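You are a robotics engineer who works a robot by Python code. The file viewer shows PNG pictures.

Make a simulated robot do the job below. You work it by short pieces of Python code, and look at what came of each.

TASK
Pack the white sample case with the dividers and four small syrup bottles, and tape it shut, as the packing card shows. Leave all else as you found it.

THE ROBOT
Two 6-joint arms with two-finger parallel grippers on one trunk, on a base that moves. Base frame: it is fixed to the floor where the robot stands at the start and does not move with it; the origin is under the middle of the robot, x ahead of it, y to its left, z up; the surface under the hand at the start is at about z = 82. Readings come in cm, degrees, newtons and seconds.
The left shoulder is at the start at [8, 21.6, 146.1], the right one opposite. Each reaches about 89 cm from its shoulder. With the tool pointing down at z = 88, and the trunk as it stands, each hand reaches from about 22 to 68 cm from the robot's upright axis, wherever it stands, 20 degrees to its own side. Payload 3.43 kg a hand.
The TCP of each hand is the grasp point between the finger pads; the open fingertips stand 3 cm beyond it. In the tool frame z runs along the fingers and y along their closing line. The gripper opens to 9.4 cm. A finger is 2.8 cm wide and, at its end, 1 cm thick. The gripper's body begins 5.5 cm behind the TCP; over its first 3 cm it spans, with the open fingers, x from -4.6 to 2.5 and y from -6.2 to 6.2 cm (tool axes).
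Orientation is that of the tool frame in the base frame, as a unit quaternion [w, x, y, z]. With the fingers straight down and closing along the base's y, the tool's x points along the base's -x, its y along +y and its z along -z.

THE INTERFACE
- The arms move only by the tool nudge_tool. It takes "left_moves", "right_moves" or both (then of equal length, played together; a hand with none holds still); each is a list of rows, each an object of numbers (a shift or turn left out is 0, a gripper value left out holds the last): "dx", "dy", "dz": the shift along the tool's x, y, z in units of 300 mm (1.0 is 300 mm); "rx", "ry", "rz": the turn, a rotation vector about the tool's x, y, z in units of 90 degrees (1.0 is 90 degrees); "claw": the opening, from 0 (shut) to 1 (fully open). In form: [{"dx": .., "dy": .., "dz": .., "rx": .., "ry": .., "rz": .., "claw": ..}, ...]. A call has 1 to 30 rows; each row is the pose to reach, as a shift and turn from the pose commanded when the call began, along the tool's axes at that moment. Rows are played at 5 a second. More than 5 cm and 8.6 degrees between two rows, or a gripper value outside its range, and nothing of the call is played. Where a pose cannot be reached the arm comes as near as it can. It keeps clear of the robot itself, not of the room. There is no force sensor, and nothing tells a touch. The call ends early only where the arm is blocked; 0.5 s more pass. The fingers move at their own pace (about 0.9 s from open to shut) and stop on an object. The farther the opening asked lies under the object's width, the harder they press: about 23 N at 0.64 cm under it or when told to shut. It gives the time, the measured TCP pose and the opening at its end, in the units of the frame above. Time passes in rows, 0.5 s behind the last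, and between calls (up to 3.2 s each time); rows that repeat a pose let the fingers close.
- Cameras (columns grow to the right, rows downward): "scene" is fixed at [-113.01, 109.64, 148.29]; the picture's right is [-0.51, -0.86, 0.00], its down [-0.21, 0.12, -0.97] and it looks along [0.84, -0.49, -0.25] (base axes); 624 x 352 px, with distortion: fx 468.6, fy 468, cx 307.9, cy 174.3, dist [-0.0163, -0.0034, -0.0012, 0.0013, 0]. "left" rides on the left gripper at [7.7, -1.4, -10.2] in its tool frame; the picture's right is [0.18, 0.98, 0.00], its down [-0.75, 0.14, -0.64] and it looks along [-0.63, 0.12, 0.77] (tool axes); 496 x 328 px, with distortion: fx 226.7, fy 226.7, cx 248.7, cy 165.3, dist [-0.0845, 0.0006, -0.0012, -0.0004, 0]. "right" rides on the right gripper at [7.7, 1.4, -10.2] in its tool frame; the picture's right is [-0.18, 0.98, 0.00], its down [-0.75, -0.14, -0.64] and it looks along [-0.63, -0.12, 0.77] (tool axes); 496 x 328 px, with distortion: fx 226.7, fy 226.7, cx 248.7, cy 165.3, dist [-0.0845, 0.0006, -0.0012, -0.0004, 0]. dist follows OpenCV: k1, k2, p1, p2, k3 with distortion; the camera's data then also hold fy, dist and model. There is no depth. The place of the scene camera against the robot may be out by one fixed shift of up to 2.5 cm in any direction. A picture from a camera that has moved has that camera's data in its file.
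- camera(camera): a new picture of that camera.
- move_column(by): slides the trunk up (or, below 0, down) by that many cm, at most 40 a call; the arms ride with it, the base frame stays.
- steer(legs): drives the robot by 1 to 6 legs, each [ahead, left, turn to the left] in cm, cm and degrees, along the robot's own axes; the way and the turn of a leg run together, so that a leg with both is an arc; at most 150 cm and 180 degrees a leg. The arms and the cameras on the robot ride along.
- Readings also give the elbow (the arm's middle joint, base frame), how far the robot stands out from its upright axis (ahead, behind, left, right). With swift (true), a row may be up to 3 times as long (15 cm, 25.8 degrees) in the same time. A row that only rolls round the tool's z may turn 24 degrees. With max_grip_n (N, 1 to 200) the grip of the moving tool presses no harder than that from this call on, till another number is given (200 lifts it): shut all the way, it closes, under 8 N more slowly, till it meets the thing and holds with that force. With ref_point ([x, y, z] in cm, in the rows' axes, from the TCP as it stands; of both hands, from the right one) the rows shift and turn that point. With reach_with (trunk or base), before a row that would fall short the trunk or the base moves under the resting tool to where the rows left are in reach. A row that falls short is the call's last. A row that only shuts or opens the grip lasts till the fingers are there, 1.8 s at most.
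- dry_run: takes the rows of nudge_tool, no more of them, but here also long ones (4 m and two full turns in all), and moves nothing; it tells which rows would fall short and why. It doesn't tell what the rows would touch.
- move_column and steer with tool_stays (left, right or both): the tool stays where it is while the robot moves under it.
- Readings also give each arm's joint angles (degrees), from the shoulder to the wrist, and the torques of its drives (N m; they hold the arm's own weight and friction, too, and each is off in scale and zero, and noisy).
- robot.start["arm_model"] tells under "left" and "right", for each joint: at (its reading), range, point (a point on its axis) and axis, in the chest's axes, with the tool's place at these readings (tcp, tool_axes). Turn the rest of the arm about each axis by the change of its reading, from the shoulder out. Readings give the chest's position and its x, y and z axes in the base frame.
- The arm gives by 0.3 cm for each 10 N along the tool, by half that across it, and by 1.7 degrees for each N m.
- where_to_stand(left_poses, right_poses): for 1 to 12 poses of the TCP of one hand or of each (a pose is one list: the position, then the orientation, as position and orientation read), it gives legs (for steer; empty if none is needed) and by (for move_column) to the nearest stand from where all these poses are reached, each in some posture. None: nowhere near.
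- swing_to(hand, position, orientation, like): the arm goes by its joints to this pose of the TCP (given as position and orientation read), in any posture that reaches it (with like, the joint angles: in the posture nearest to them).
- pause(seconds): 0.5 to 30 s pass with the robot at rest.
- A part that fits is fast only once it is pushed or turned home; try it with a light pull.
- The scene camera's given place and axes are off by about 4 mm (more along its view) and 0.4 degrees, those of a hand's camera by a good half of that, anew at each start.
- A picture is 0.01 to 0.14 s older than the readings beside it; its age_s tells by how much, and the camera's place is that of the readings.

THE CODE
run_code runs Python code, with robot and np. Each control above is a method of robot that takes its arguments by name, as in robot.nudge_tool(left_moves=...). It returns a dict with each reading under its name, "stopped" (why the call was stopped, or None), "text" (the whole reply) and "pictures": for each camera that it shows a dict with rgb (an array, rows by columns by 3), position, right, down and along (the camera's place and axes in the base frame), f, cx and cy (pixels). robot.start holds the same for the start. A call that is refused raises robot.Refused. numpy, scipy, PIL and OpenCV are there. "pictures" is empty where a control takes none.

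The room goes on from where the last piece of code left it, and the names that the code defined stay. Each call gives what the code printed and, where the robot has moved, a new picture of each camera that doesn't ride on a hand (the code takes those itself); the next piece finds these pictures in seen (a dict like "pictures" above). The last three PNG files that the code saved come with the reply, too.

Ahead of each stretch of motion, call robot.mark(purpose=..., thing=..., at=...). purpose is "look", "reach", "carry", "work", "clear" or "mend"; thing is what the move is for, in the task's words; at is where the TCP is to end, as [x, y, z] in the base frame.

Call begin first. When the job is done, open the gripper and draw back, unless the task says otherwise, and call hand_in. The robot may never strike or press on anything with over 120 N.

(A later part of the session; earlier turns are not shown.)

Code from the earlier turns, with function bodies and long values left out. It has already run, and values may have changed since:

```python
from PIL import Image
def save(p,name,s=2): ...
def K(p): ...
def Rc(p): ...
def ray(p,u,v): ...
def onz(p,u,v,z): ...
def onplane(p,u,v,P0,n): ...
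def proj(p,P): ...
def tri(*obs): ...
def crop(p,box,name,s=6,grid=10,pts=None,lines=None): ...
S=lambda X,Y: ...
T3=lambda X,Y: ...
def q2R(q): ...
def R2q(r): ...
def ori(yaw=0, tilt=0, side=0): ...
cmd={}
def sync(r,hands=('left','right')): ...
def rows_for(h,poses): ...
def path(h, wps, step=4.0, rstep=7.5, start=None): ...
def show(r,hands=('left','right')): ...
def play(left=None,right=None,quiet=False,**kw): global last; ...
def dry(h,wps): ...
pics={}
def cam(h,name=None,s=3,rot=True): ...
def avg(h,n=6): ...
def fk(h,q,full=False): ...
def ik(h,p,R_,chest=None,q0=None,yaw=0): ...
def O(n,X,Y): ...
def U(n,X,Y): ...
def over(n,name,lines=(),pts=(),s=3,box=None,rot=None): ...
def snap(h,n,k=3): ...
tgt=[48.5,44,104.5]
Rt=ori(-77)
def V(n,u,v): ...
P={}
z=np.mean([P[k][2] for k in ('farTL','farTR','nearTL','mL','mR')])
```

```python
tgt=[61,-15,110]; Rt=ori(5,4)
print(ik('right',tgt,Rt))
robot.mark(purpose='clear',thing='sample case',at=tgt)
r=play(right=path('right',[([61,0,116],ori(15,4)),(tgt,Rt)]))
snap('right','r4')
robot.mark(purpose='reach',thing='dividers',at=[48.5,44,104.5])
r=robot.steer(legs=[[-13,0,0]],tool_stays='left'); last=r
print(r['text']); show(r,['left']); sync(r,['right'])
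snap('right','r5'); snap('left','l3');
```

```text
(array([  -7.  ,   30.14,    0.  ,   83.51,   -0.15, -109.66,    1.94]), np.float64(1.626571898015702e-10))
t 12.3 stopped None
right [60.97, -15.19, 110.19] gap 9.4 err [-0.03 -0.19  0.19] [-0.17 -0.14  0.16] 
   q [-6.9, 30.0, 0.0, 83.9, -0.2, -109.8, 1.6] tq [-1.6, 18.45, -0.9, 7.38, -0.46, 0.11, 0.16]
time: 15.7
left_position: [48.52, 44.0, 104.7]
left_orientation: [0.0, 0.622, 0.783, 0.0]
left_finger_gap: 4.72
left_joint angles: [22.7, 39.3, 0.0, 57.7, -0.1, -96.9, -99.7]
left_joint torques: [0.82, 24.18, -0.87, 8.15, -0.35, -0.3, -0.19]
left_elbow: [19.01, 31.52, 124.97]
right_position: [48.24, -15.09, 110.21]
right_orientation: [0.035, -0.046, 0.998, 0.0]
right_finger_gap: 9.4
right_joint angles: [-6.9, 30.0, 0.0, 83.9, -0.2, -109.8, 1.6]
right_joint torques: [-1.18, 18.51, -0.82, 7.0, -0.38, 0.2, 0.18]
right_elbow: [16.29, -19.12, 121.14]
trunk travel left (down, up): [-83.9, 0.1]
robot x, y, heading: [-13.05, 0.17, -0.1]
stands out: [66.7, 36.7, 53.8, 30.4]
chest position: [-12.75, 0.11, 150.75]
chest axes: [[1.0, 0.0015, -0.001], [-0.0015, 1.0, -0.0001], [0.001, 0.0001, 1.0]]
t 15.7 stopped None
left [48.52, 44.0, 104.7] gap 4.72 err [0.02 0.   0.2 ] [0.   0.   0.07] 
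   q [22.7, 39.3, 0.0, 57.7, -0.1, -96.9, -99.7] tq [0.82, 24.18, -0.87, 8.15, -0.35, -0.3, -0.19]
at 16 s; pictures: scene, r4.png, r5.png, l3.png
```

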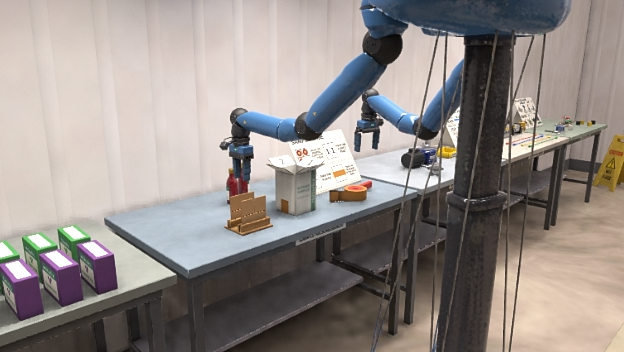

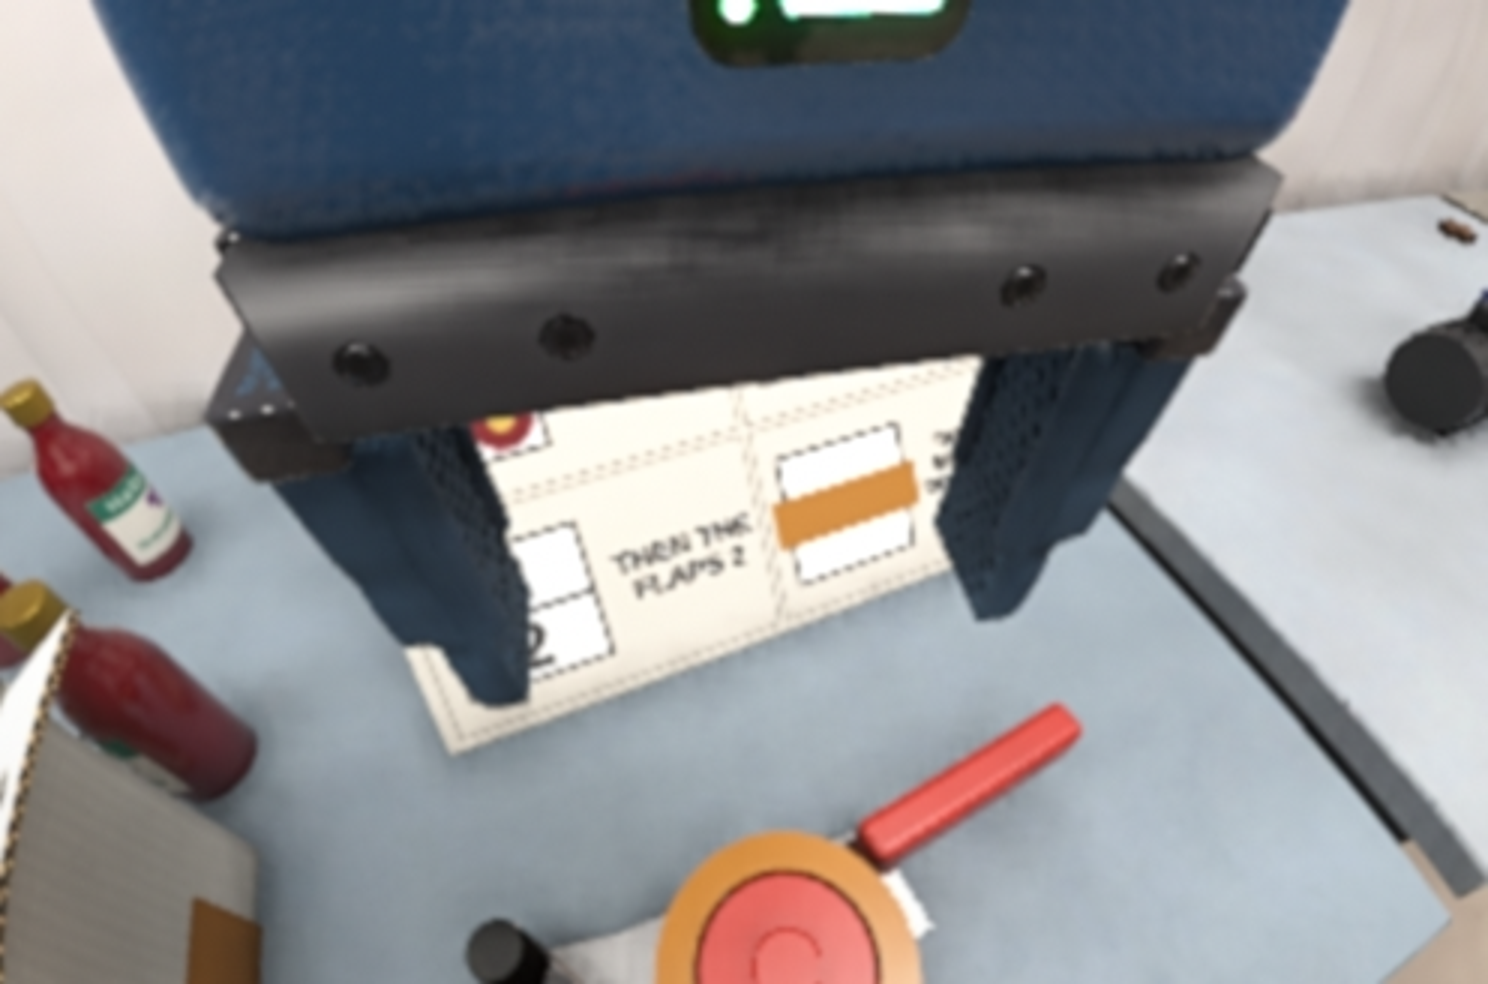

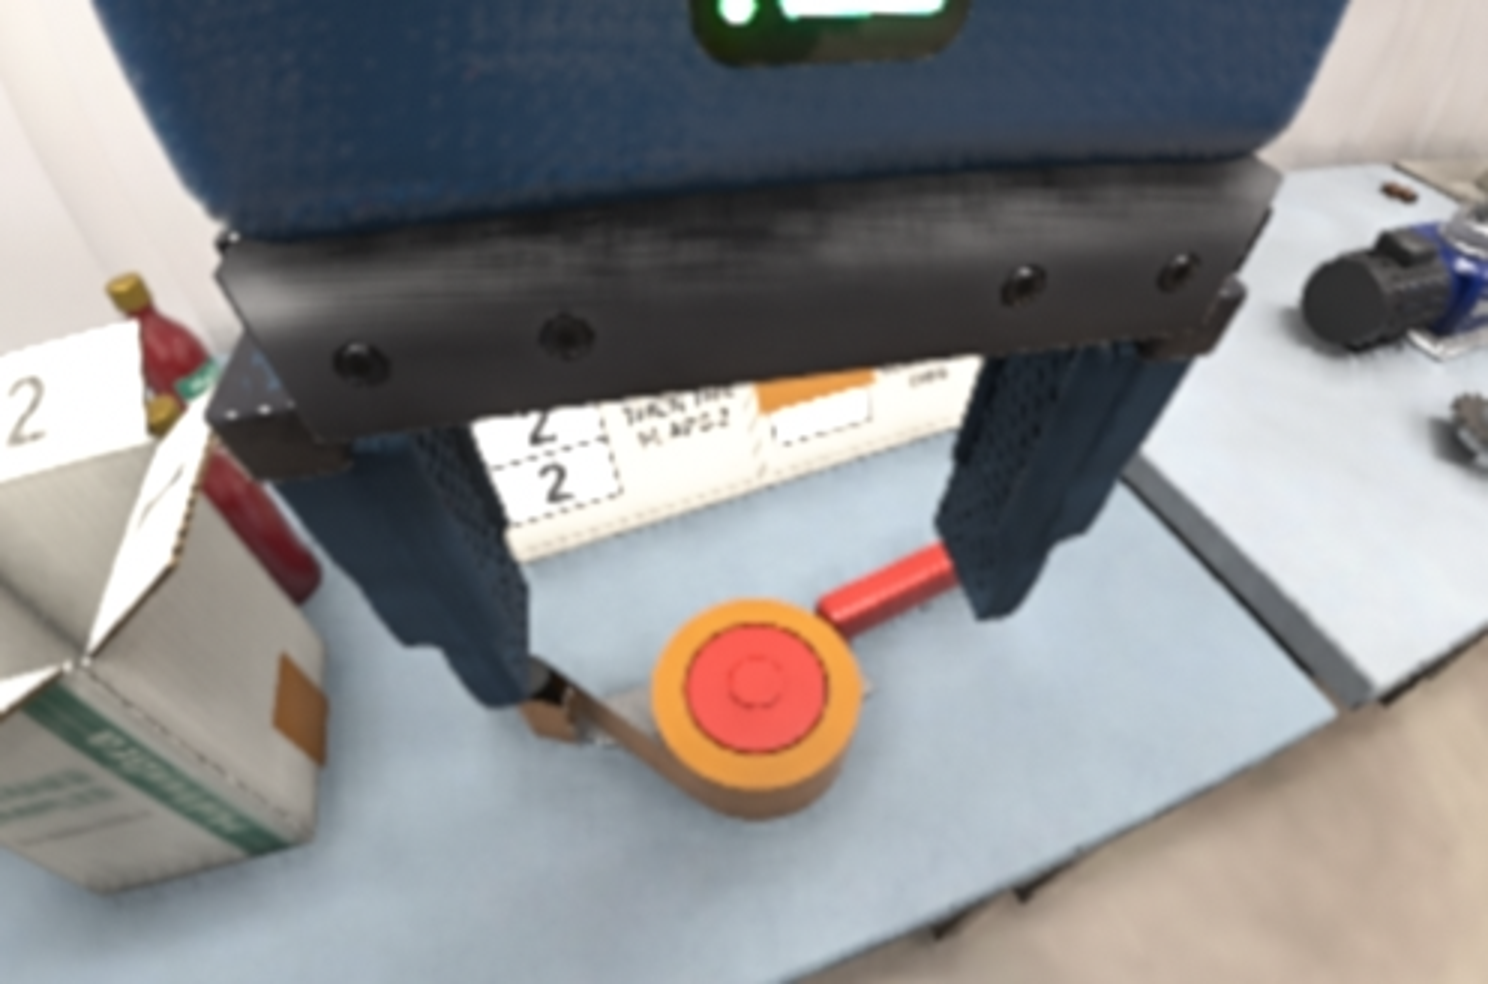

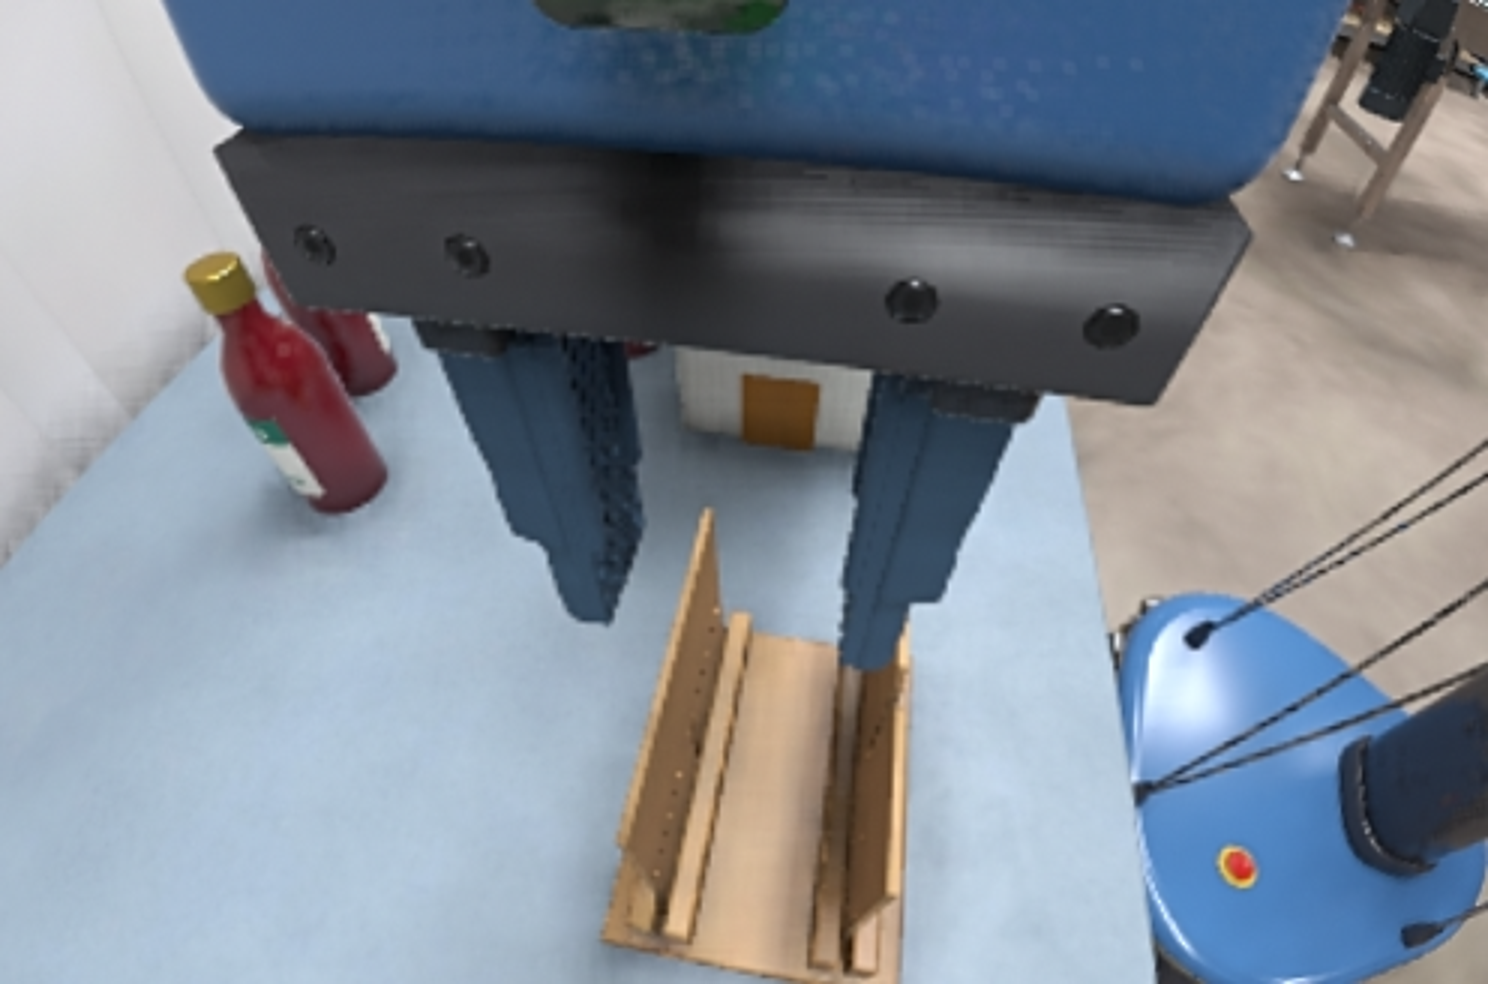

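```python
ex=np.array([np.cos(np.radians(13.7)),np.sin(np.radians(13.7)),0]); ey=np.array([-ex[1],ex[0],0]); ez=np.array([0,0,1.])
for n,uv in dict(nearRailIn=(272.7,321),nearRailOut=(286.7,323),farRailIn=(224,311),farRailOut=(211.5,309.5)).items():
    X=onz(*V('l2',*uv),85.4); print(n,X,X@ex,X@ey)
print('tops',P['farTL']@ex,P['farTR']@ex,P['nearTL']@ex,P['mL']@ex,P['mR']@ex, 'y',(P['farTL']+P['farTR'])@ey/2,(P['mL']+P['mR'])@ey/2)
G=np.array([51.37,43.18,95.7])-0.1*ex; Rg=ori(13.7-90)
M=np.array([44.31,41.47,0])
dry('left',[(G+[0,0,4],Rg),(G,Rg),(G+[0,0,10],Rg),(M+[0,0,110],ori(13.7)),(M+[0,0,98.3],ori(13.7))])
for p_,R_ in [(G,Rg),(M+[0,0,110],ori(13.7)),(M+[0,0,98.3],ori(13.7)),([56.4,18.6,118],Rg),([56.4,18.6,95.8],Rg)]:
    for dz in (0,-3,-6): print(dz,*ik('left',p_,R_,chest=np.array(last['chest position'])+[0,0,dz]))
```

```text
nearRailIn [43.45 48.42 85.4 ] 53.67822405626745 36.75086834556183
nearRailOut [41.97 48.02 85.4 ] 52.14481783113854 36.712218252570686
farRailIn [48.78 49.64 85.4 ] 59.14649884184384 36.678788554875474
farRailOut [50.13 50.08 85.4 ] 60.56122010687095 36.787000221378634
tops 60.14754783655149 60.11596101003403 52.875696964941696 52.89028763614114 52.84447366527545 y 29.790486689456777 29.79660782183704
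left hand would fall short: row 2 (row 2: the arm is stretched; short by 1.6 cm and 0.0 degrees; another posture of the arm reaches the last pose; with reach_with the robot looks for a place from which the rows are in reach)
0 [ 20.98  54.1    0.    12.48  -0.   -65.87 -97.28] 0.7639078423106954
-3 [ 20.98  49.54   0.    27.19  -0.   -76.75 -97.28] 4.877491973132598e-14
-6 [ 20.98  46.03   0.    39.64  -0.   -85.68 -97.28] 9.659095443208594e-11
0 [  21.97   31.62    0.     80.7    -0.   -112.33   -8.27] 4.460704654401668e-13
-3 [  21.97   33.11    0.     82.67   -0.   -115.     -8.27] 0.8361208005804203
-6 [  21.97   34.78    0.     82.92   -0.   -115.     -8.27] 2.8278988156049265
0 [ 21.97  29.44   0.    63.17  -0.   -92.63  -8.27] 1.7361782099735062e-14
-3 [ 21.97  29.31   0.    68.77  -0.   -98.1   -8.27] 2.637597004812867e-15
-6 [  21.97   29.7     0.     73.52   -0.   -103.24   -8.27] 2.2309744151339507e-14
0 [  -2.86   50.43    0.     60.6     0.01 -111.05  -73.44] 5.753742125375279e-14
-3 [  -2.86   52.18    0.     62.7     0.01 -114.9   -73.44] 3.9617258765525044e-08
-6 [  -2.86   55.86    0.     59.62    0.01 -115.    -73.44] 1.4343027818362073
0 [ -2.86  54.55   0.    12.48   0.01 -65.48 -73.44] 1.6353592182092687
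-3 [ -2.86  56.9    0.    12.48   0.01 -69.   -73.44] 0.4083241942693388
-6 [ -2.86  50.81   0.    30.5    0.01 -81.33 -73.44] 2.6501869465411042e-14
at 16 s; pictures: scene
```

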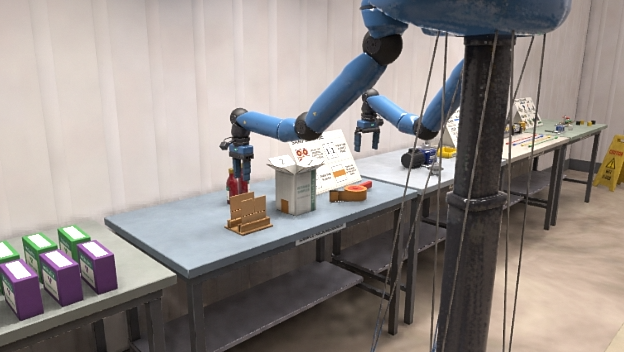

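```python
def column(by,**kw):
    global last
    r=robot.move_column(by=by,**kw); 
    got=r['chest position'][2]-last['chest position'][2]; last=r
    for h in cmd:
        if kw.get('tool_stays') not in (h,'both'): cmd[h][0]=cmd[h][0]+[0,0,by if abs(got-by)<.4 else got]
    print('chest',r['chest position'],r['stopped']); return r
cmd['left'][0]=cmd['left'][0]+[-0.03,-0.05,0.13]
G=np.array([51.37,43.18,95.7])-0.15*ex
robot.mark(purpose='reach',thing='slot-down divider',at=G.tolist())
column(-3)
r=play(left=path('left',[(G+[0,0,3.5],Rg,0.35,2.5),(G,Rg,0.35,2)]))
snap('left','l4')
far=[(P['farTL'],P['farTR']),(P['nearTL'],P['nearTR'])]
tc=np.array(r['left_position']); 
over('l4','a.png',far+[(tc+[0,0,2],tc-[0,0,3],(255,0,0))],box=(150,100,350,328),s=5)
```

```text
chest [-12.91, -0.0, 147.85] None
t 18.0 stopped None
left [51.31, 43.11, 95.73] gap 3.34 err [ 0.09 -0.03  0.03] [ 0.07  0.09 -0.05] 
   q [20.9, 49.2, 0.0, 28.3, -0.1, -77.5, -97.4] tq [0.24, 26.52, -0.82, 7.57, -0.32, -0.32, -0.16]
at 18 s; pictures: scene, l4.png, a.png
```

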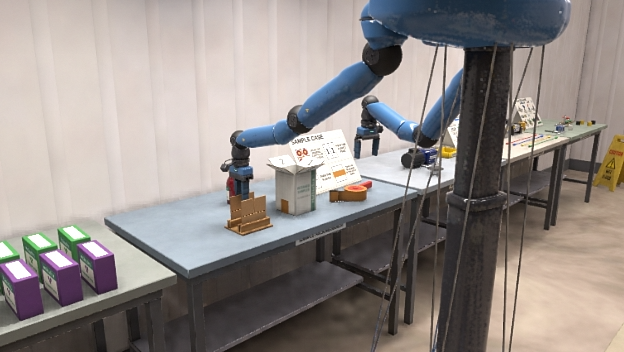

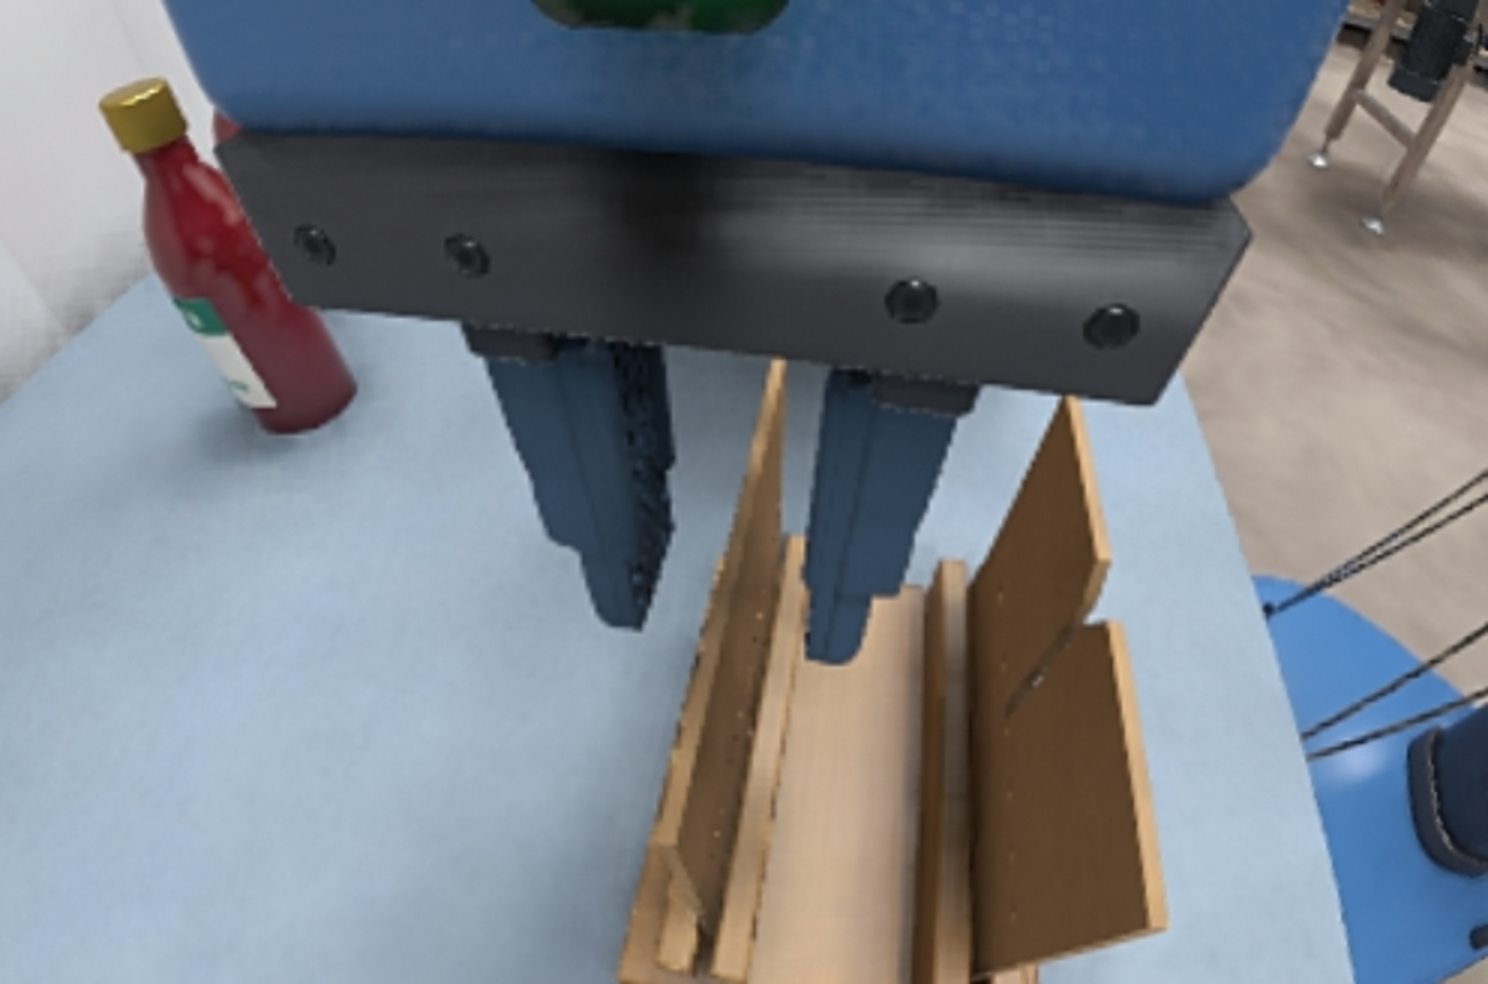

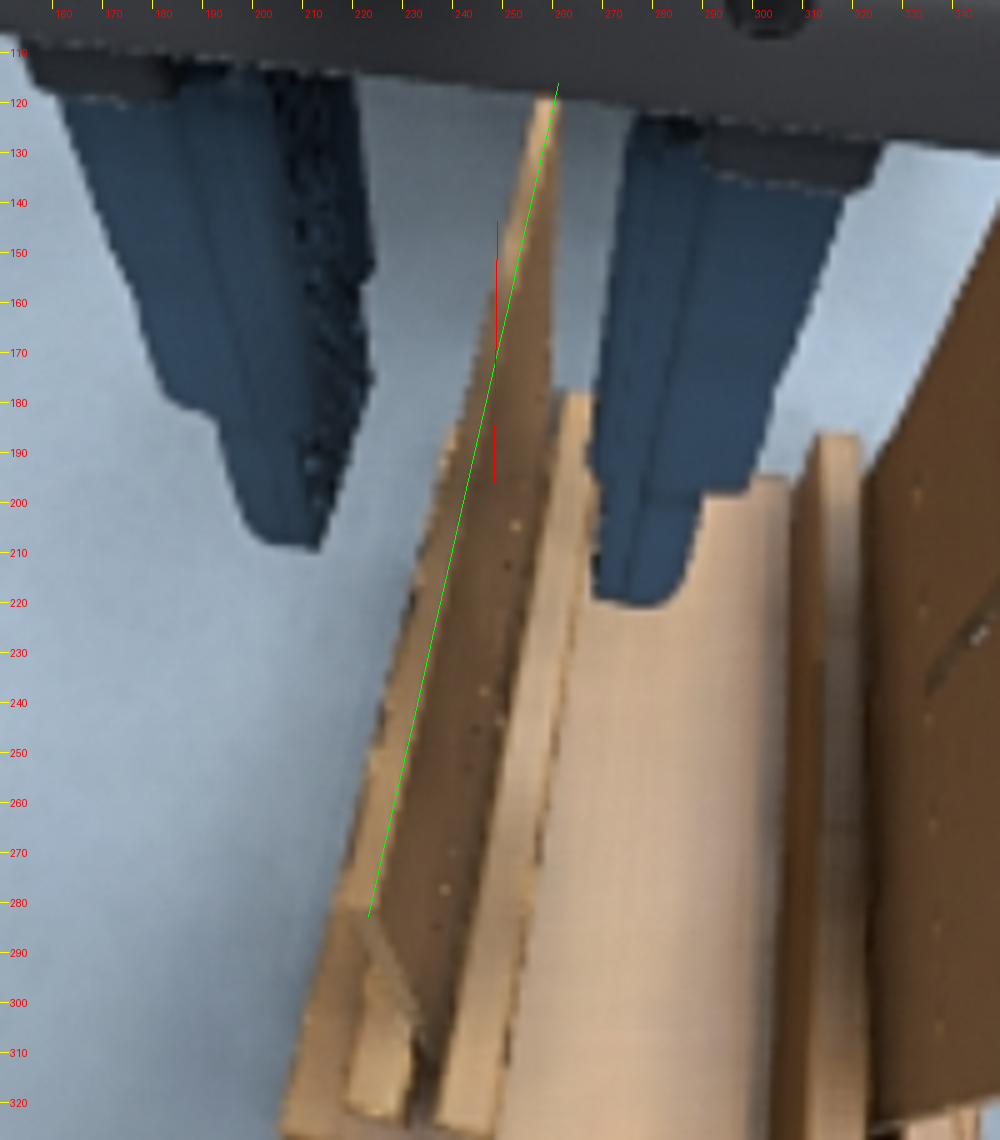

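```python
robot.mark(purpose='reach',thing='slot-down divider',at=G.tolist())
r=play(left=[(G,Rg,0.0)])
snap('left','l5')
robot.mark(purpose='carry',thing='slot-down divider',at=[44.31,41.47,98.3])
R0=ori(13.7)
r=play(left=path('left',[(G+[0,0,4],Rg,None,2),(G+[0,0,13.1]-0.5*ex,ori(-30)),(M+[0,0,108.8],R0)]))
snap('left','l6'); snap('scene','s3',6)
over('s3','a.png',box=(205,130,305,240),s=9)
```

```text
t 18.9 stopped None
left [51.11, 43.16, 95.66] gap 0.2 err [-0.11  0.02 -0.04] [-0.04  0.32 -0.05] 
   q [20.9, 49.4, 0.0, 27.9, -0.1, -77.5, -97.4] tq [0.2, 28.66, -0.93, 7.88, -0.3, 0.21, -0.17]
t 22.3 stopped None
left [44.29, 41.49, 108.92] gap 0.2 err [-0.02  0.02  0.12] [-0.13  0.1   0.19] 
   q [22.0, 32.7, 0.0, 82.5, 0.0, -115.3, -8.1] tq [0.86, 23.22, -0.76, 7.53, -0.26, -0.29, -0.25]
at 22 s; pictures: scene, l6.png, s3.png, a.png
```

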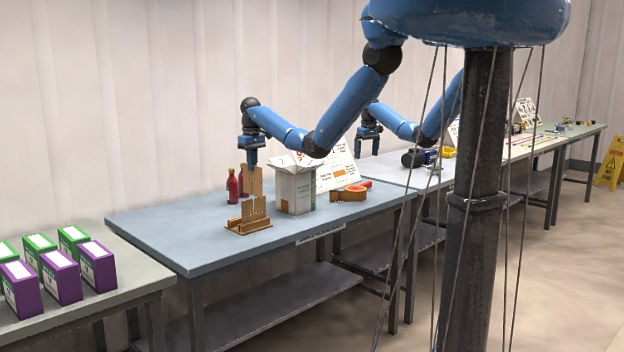

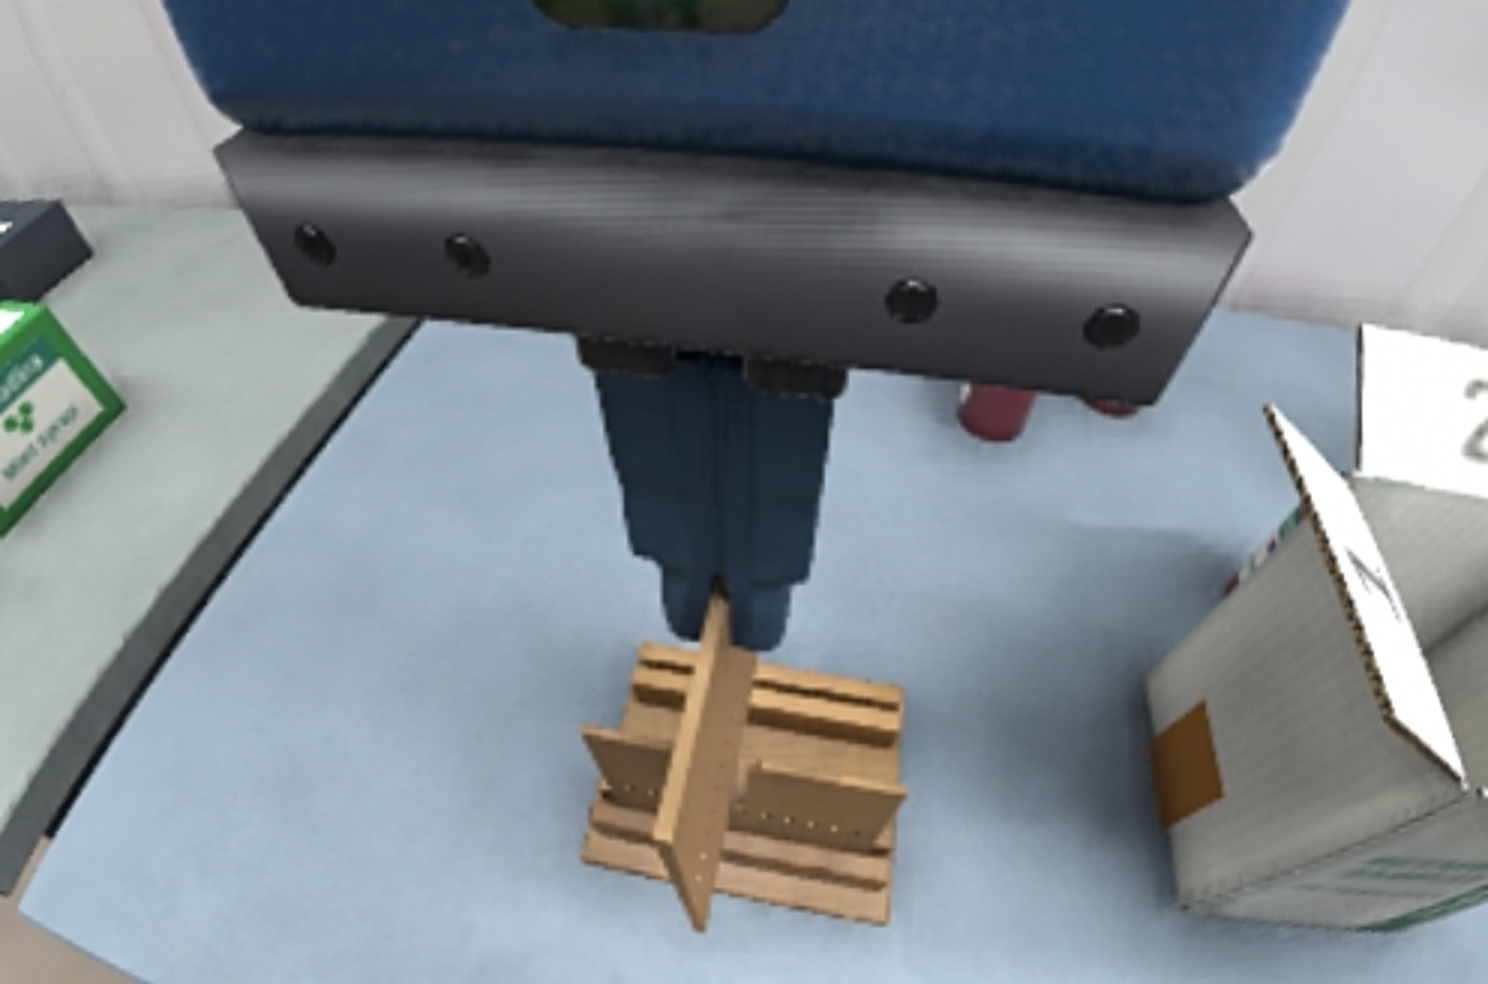

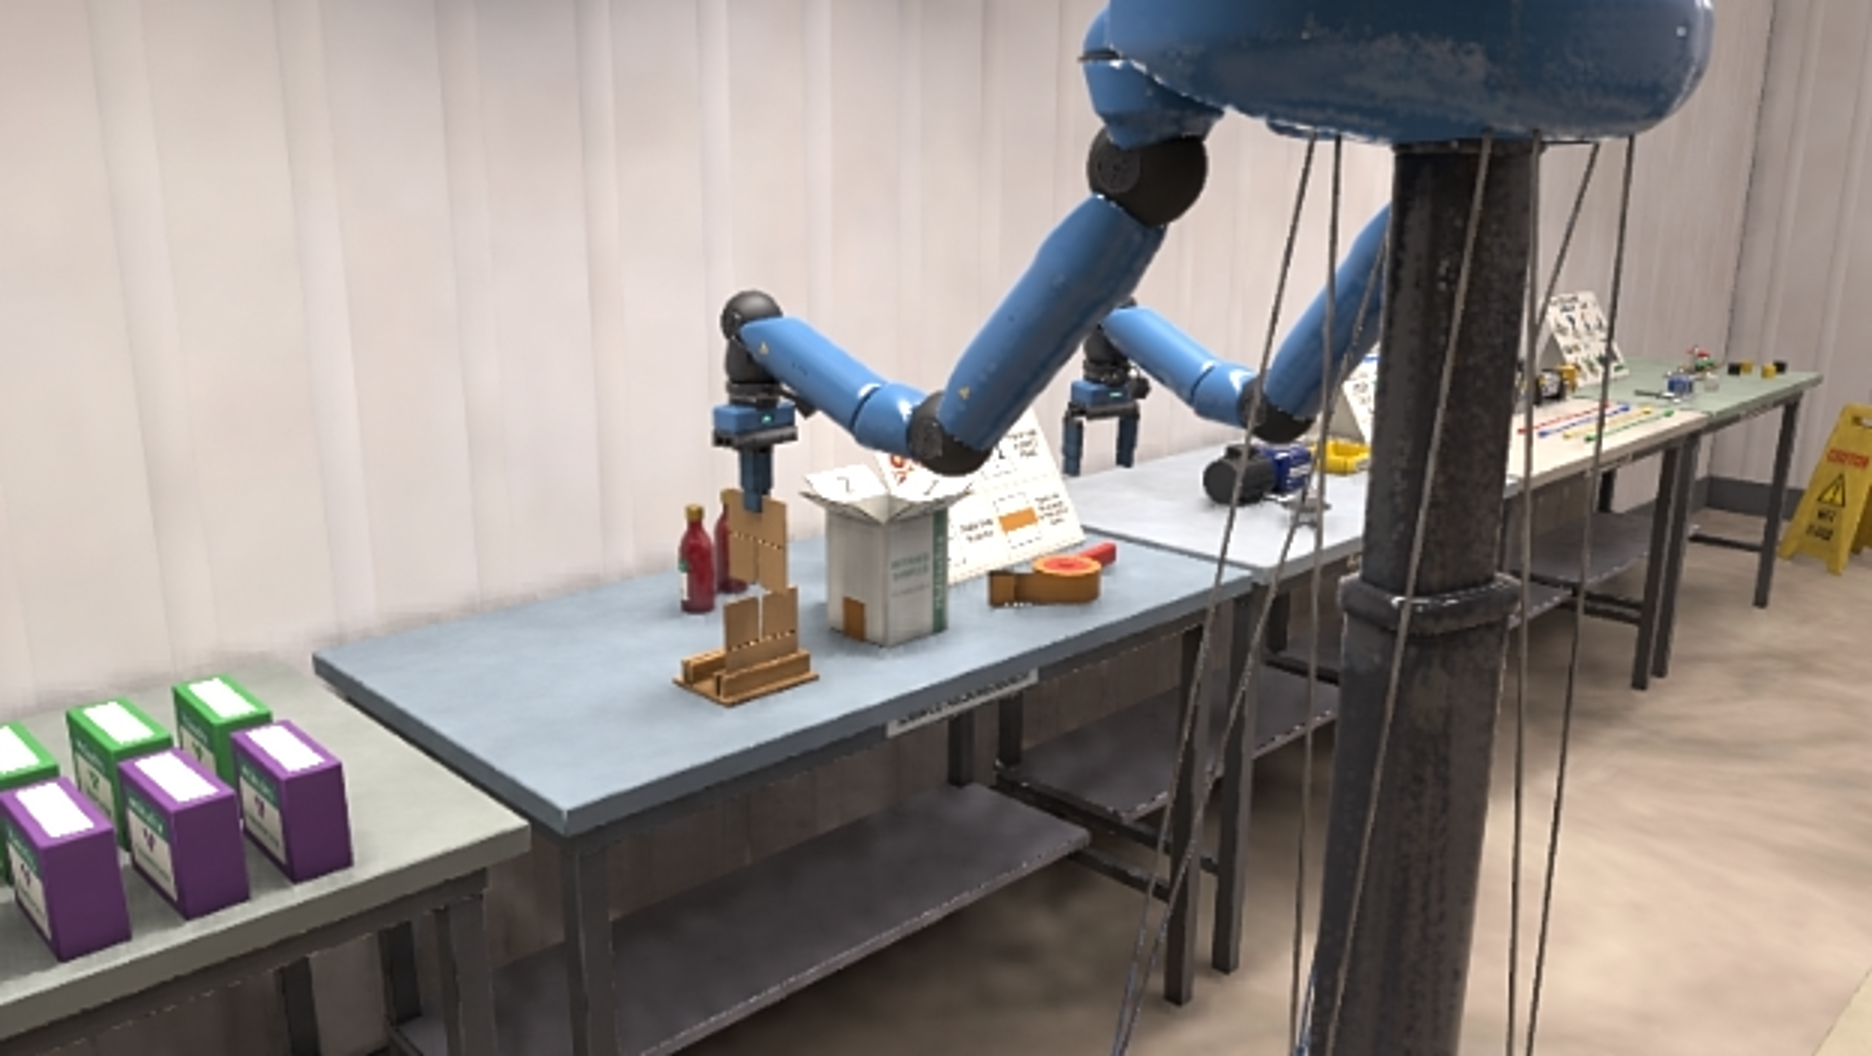

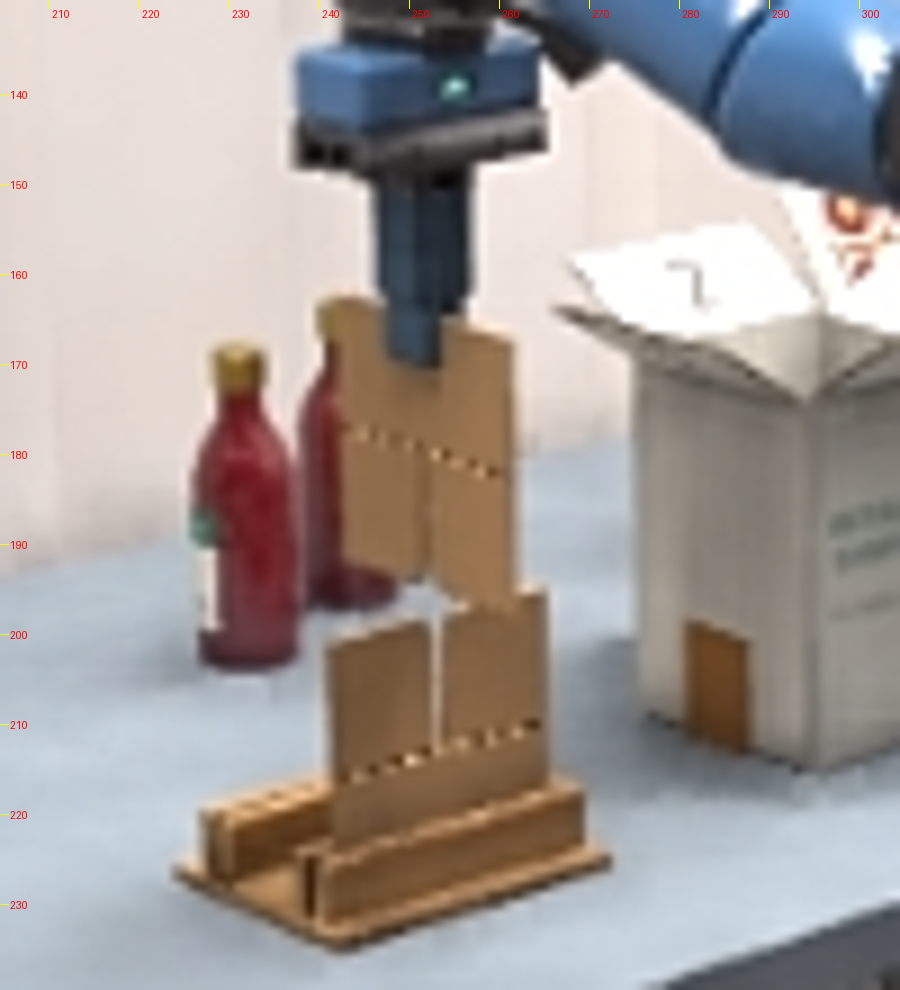

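```python
tc=np.array(last['left_position'])
pl_=[(tc+s*5.85*ex-[0,0,.8],tc+s*5.85*ex-[0,0,12.8],(255,0,0)) for s in (-1,0,1)]+[(tc-5.85*ex-[0,0,h],tc+5.85*ex-[0,0,h],(255,0,0)) for h in (.8,12.8)]
over('l6','a.png',box=(185,190,310,320),s=9)
over('l6','b.png',pl_+[(P['nearTL'],P['mL']),(P['mR'],P['nearTR'])],box=(185,190,310,320),s=9)
```

```text
at 22 s; pictures: a.png, b.png
```

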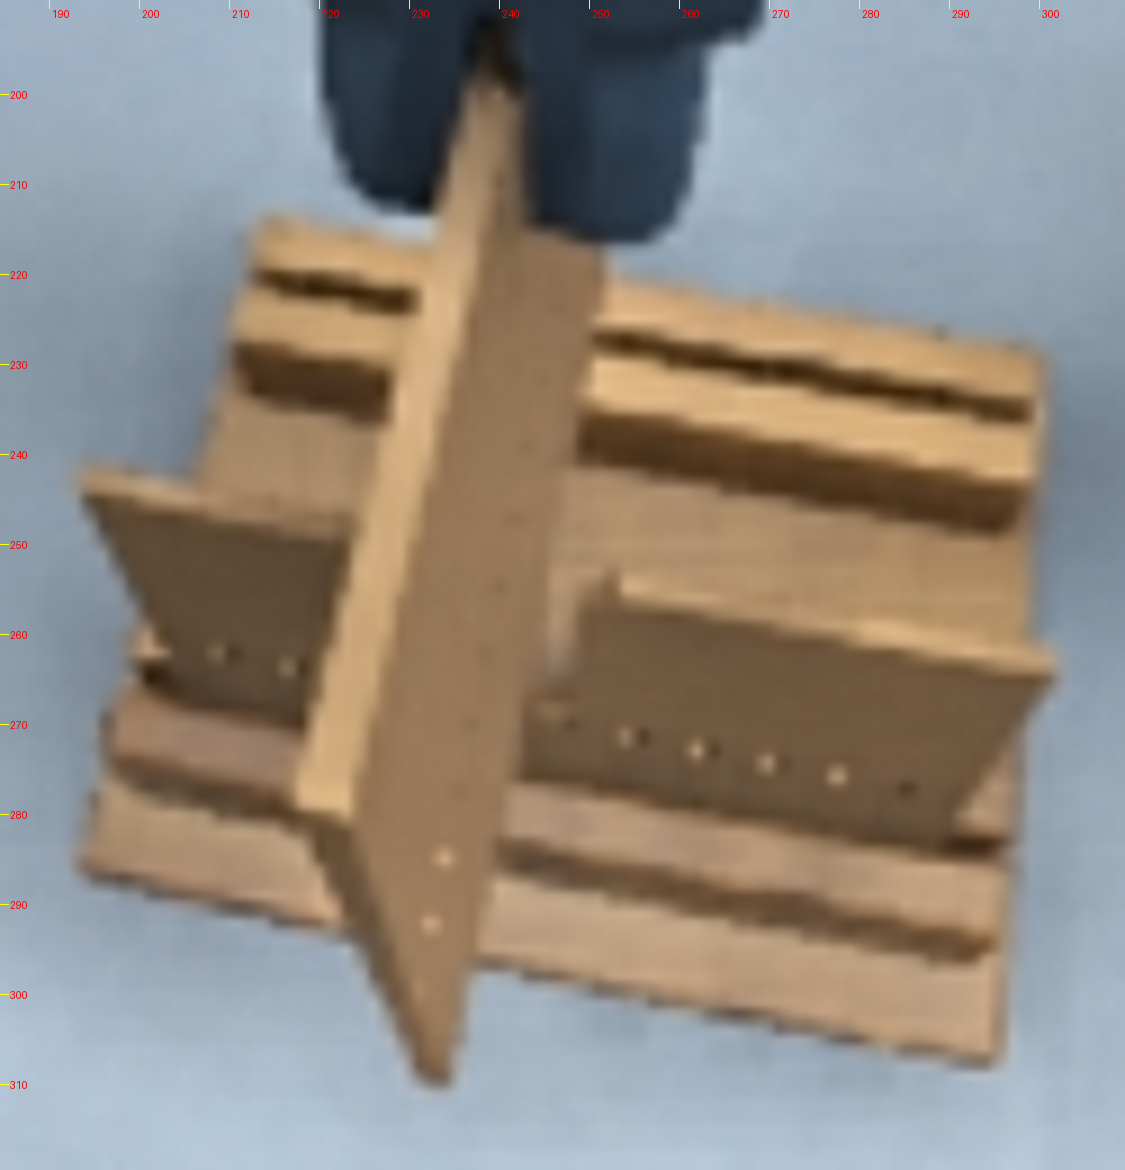

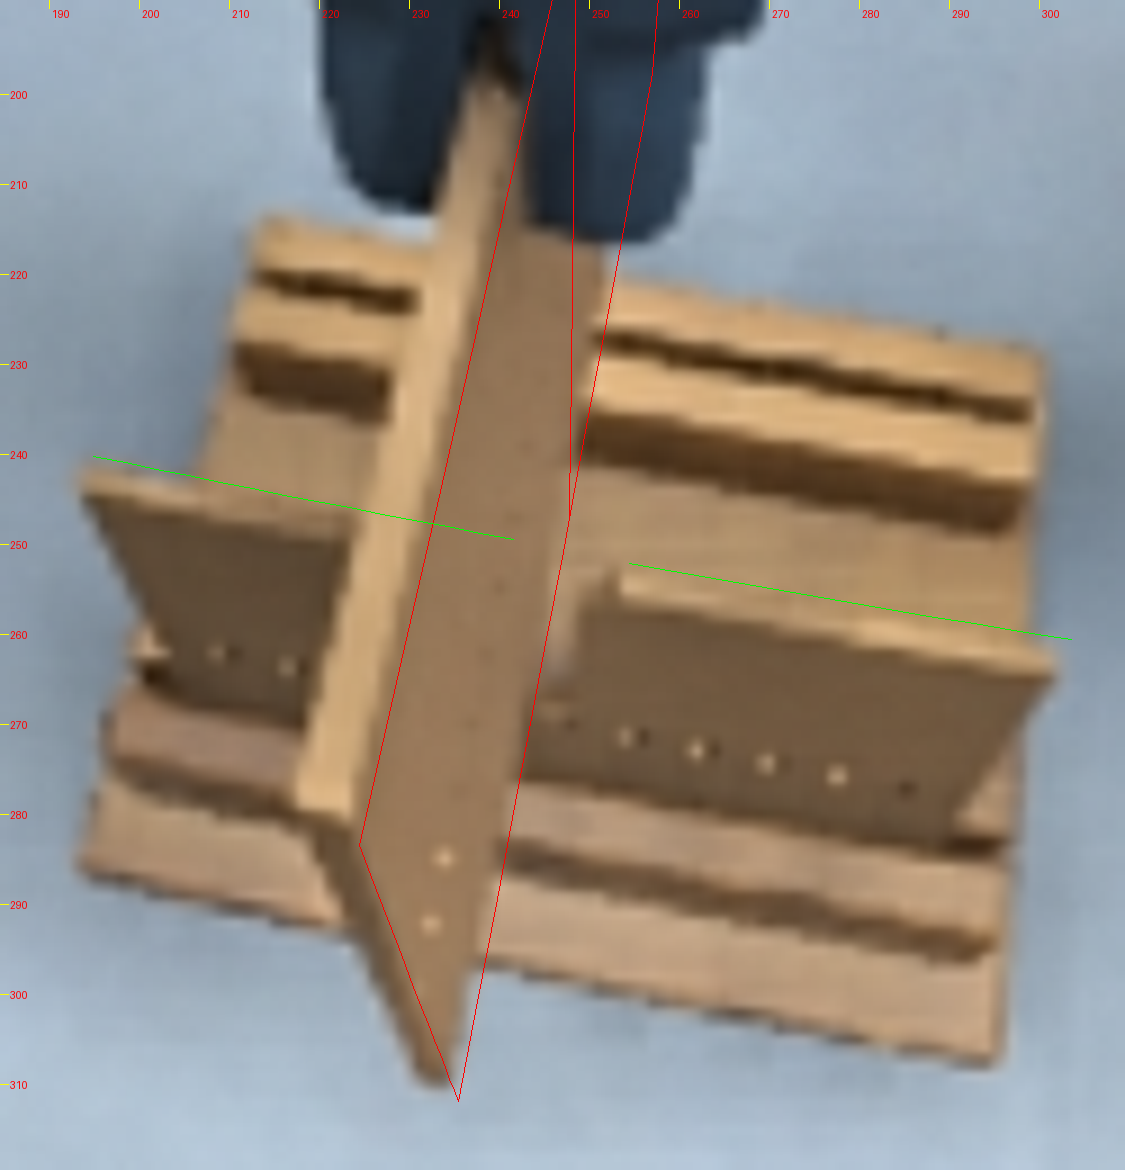

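```python
hb=onz(*V('l6',232.7,310),96.1); ht=onz(*V('l6',220.4,279.8),108.1)
a=onz(*V('l6',193,242.5),94.92); b=onz(*V('l6',301.8,263.2),94.92)
hc=hb+5.85*ex; lc=(a+b)/2; print(hb,ht,hc,lc,np.linalg.norm(a-b),(lc-hc)@ex,(lc-hc)@ey)
d=(lc-hc)*[1,1,0]
X=M+d
robot.mark(purpose='carry',thing='slot-down divider',at=(X+[0,0,98.4]).tolist())
r=play(left=path('left',[(X+[0,0,108.3],R0,None,1),(X+[0,0,105.3],R0,None,0.75)]))
snap('left','l7'); snap('scene','s4',6)
over('s4','a.png',box=(205,130,305,240),s=9)
over('l7','b.png',box=(170,180,330,328),s=7)
```

```text
[38.64 40.38 96.1 ] [ 38.67  40.34 108.1 ] [44.32 41.77 96.1 ] [44.01 41.57 94.92] 11.617344308365752 -0.3511525401232881 -0.12039124808831464
t 23.6 stopped None
left [44.0, 41.36, 105.36] gap 0.2 err [0.   0.09 0.06] [-0.13  0.1   0.08] 
   q [21.9, 30.5, 0.0, 79.8, 0.1, -110.4, -8.2] tq [1.03, 21.64, -0.79, 8.03, -0.3, -0.26, -0.22]
at 24 s; pictures: scene, s4.png, a.png, b.png
```

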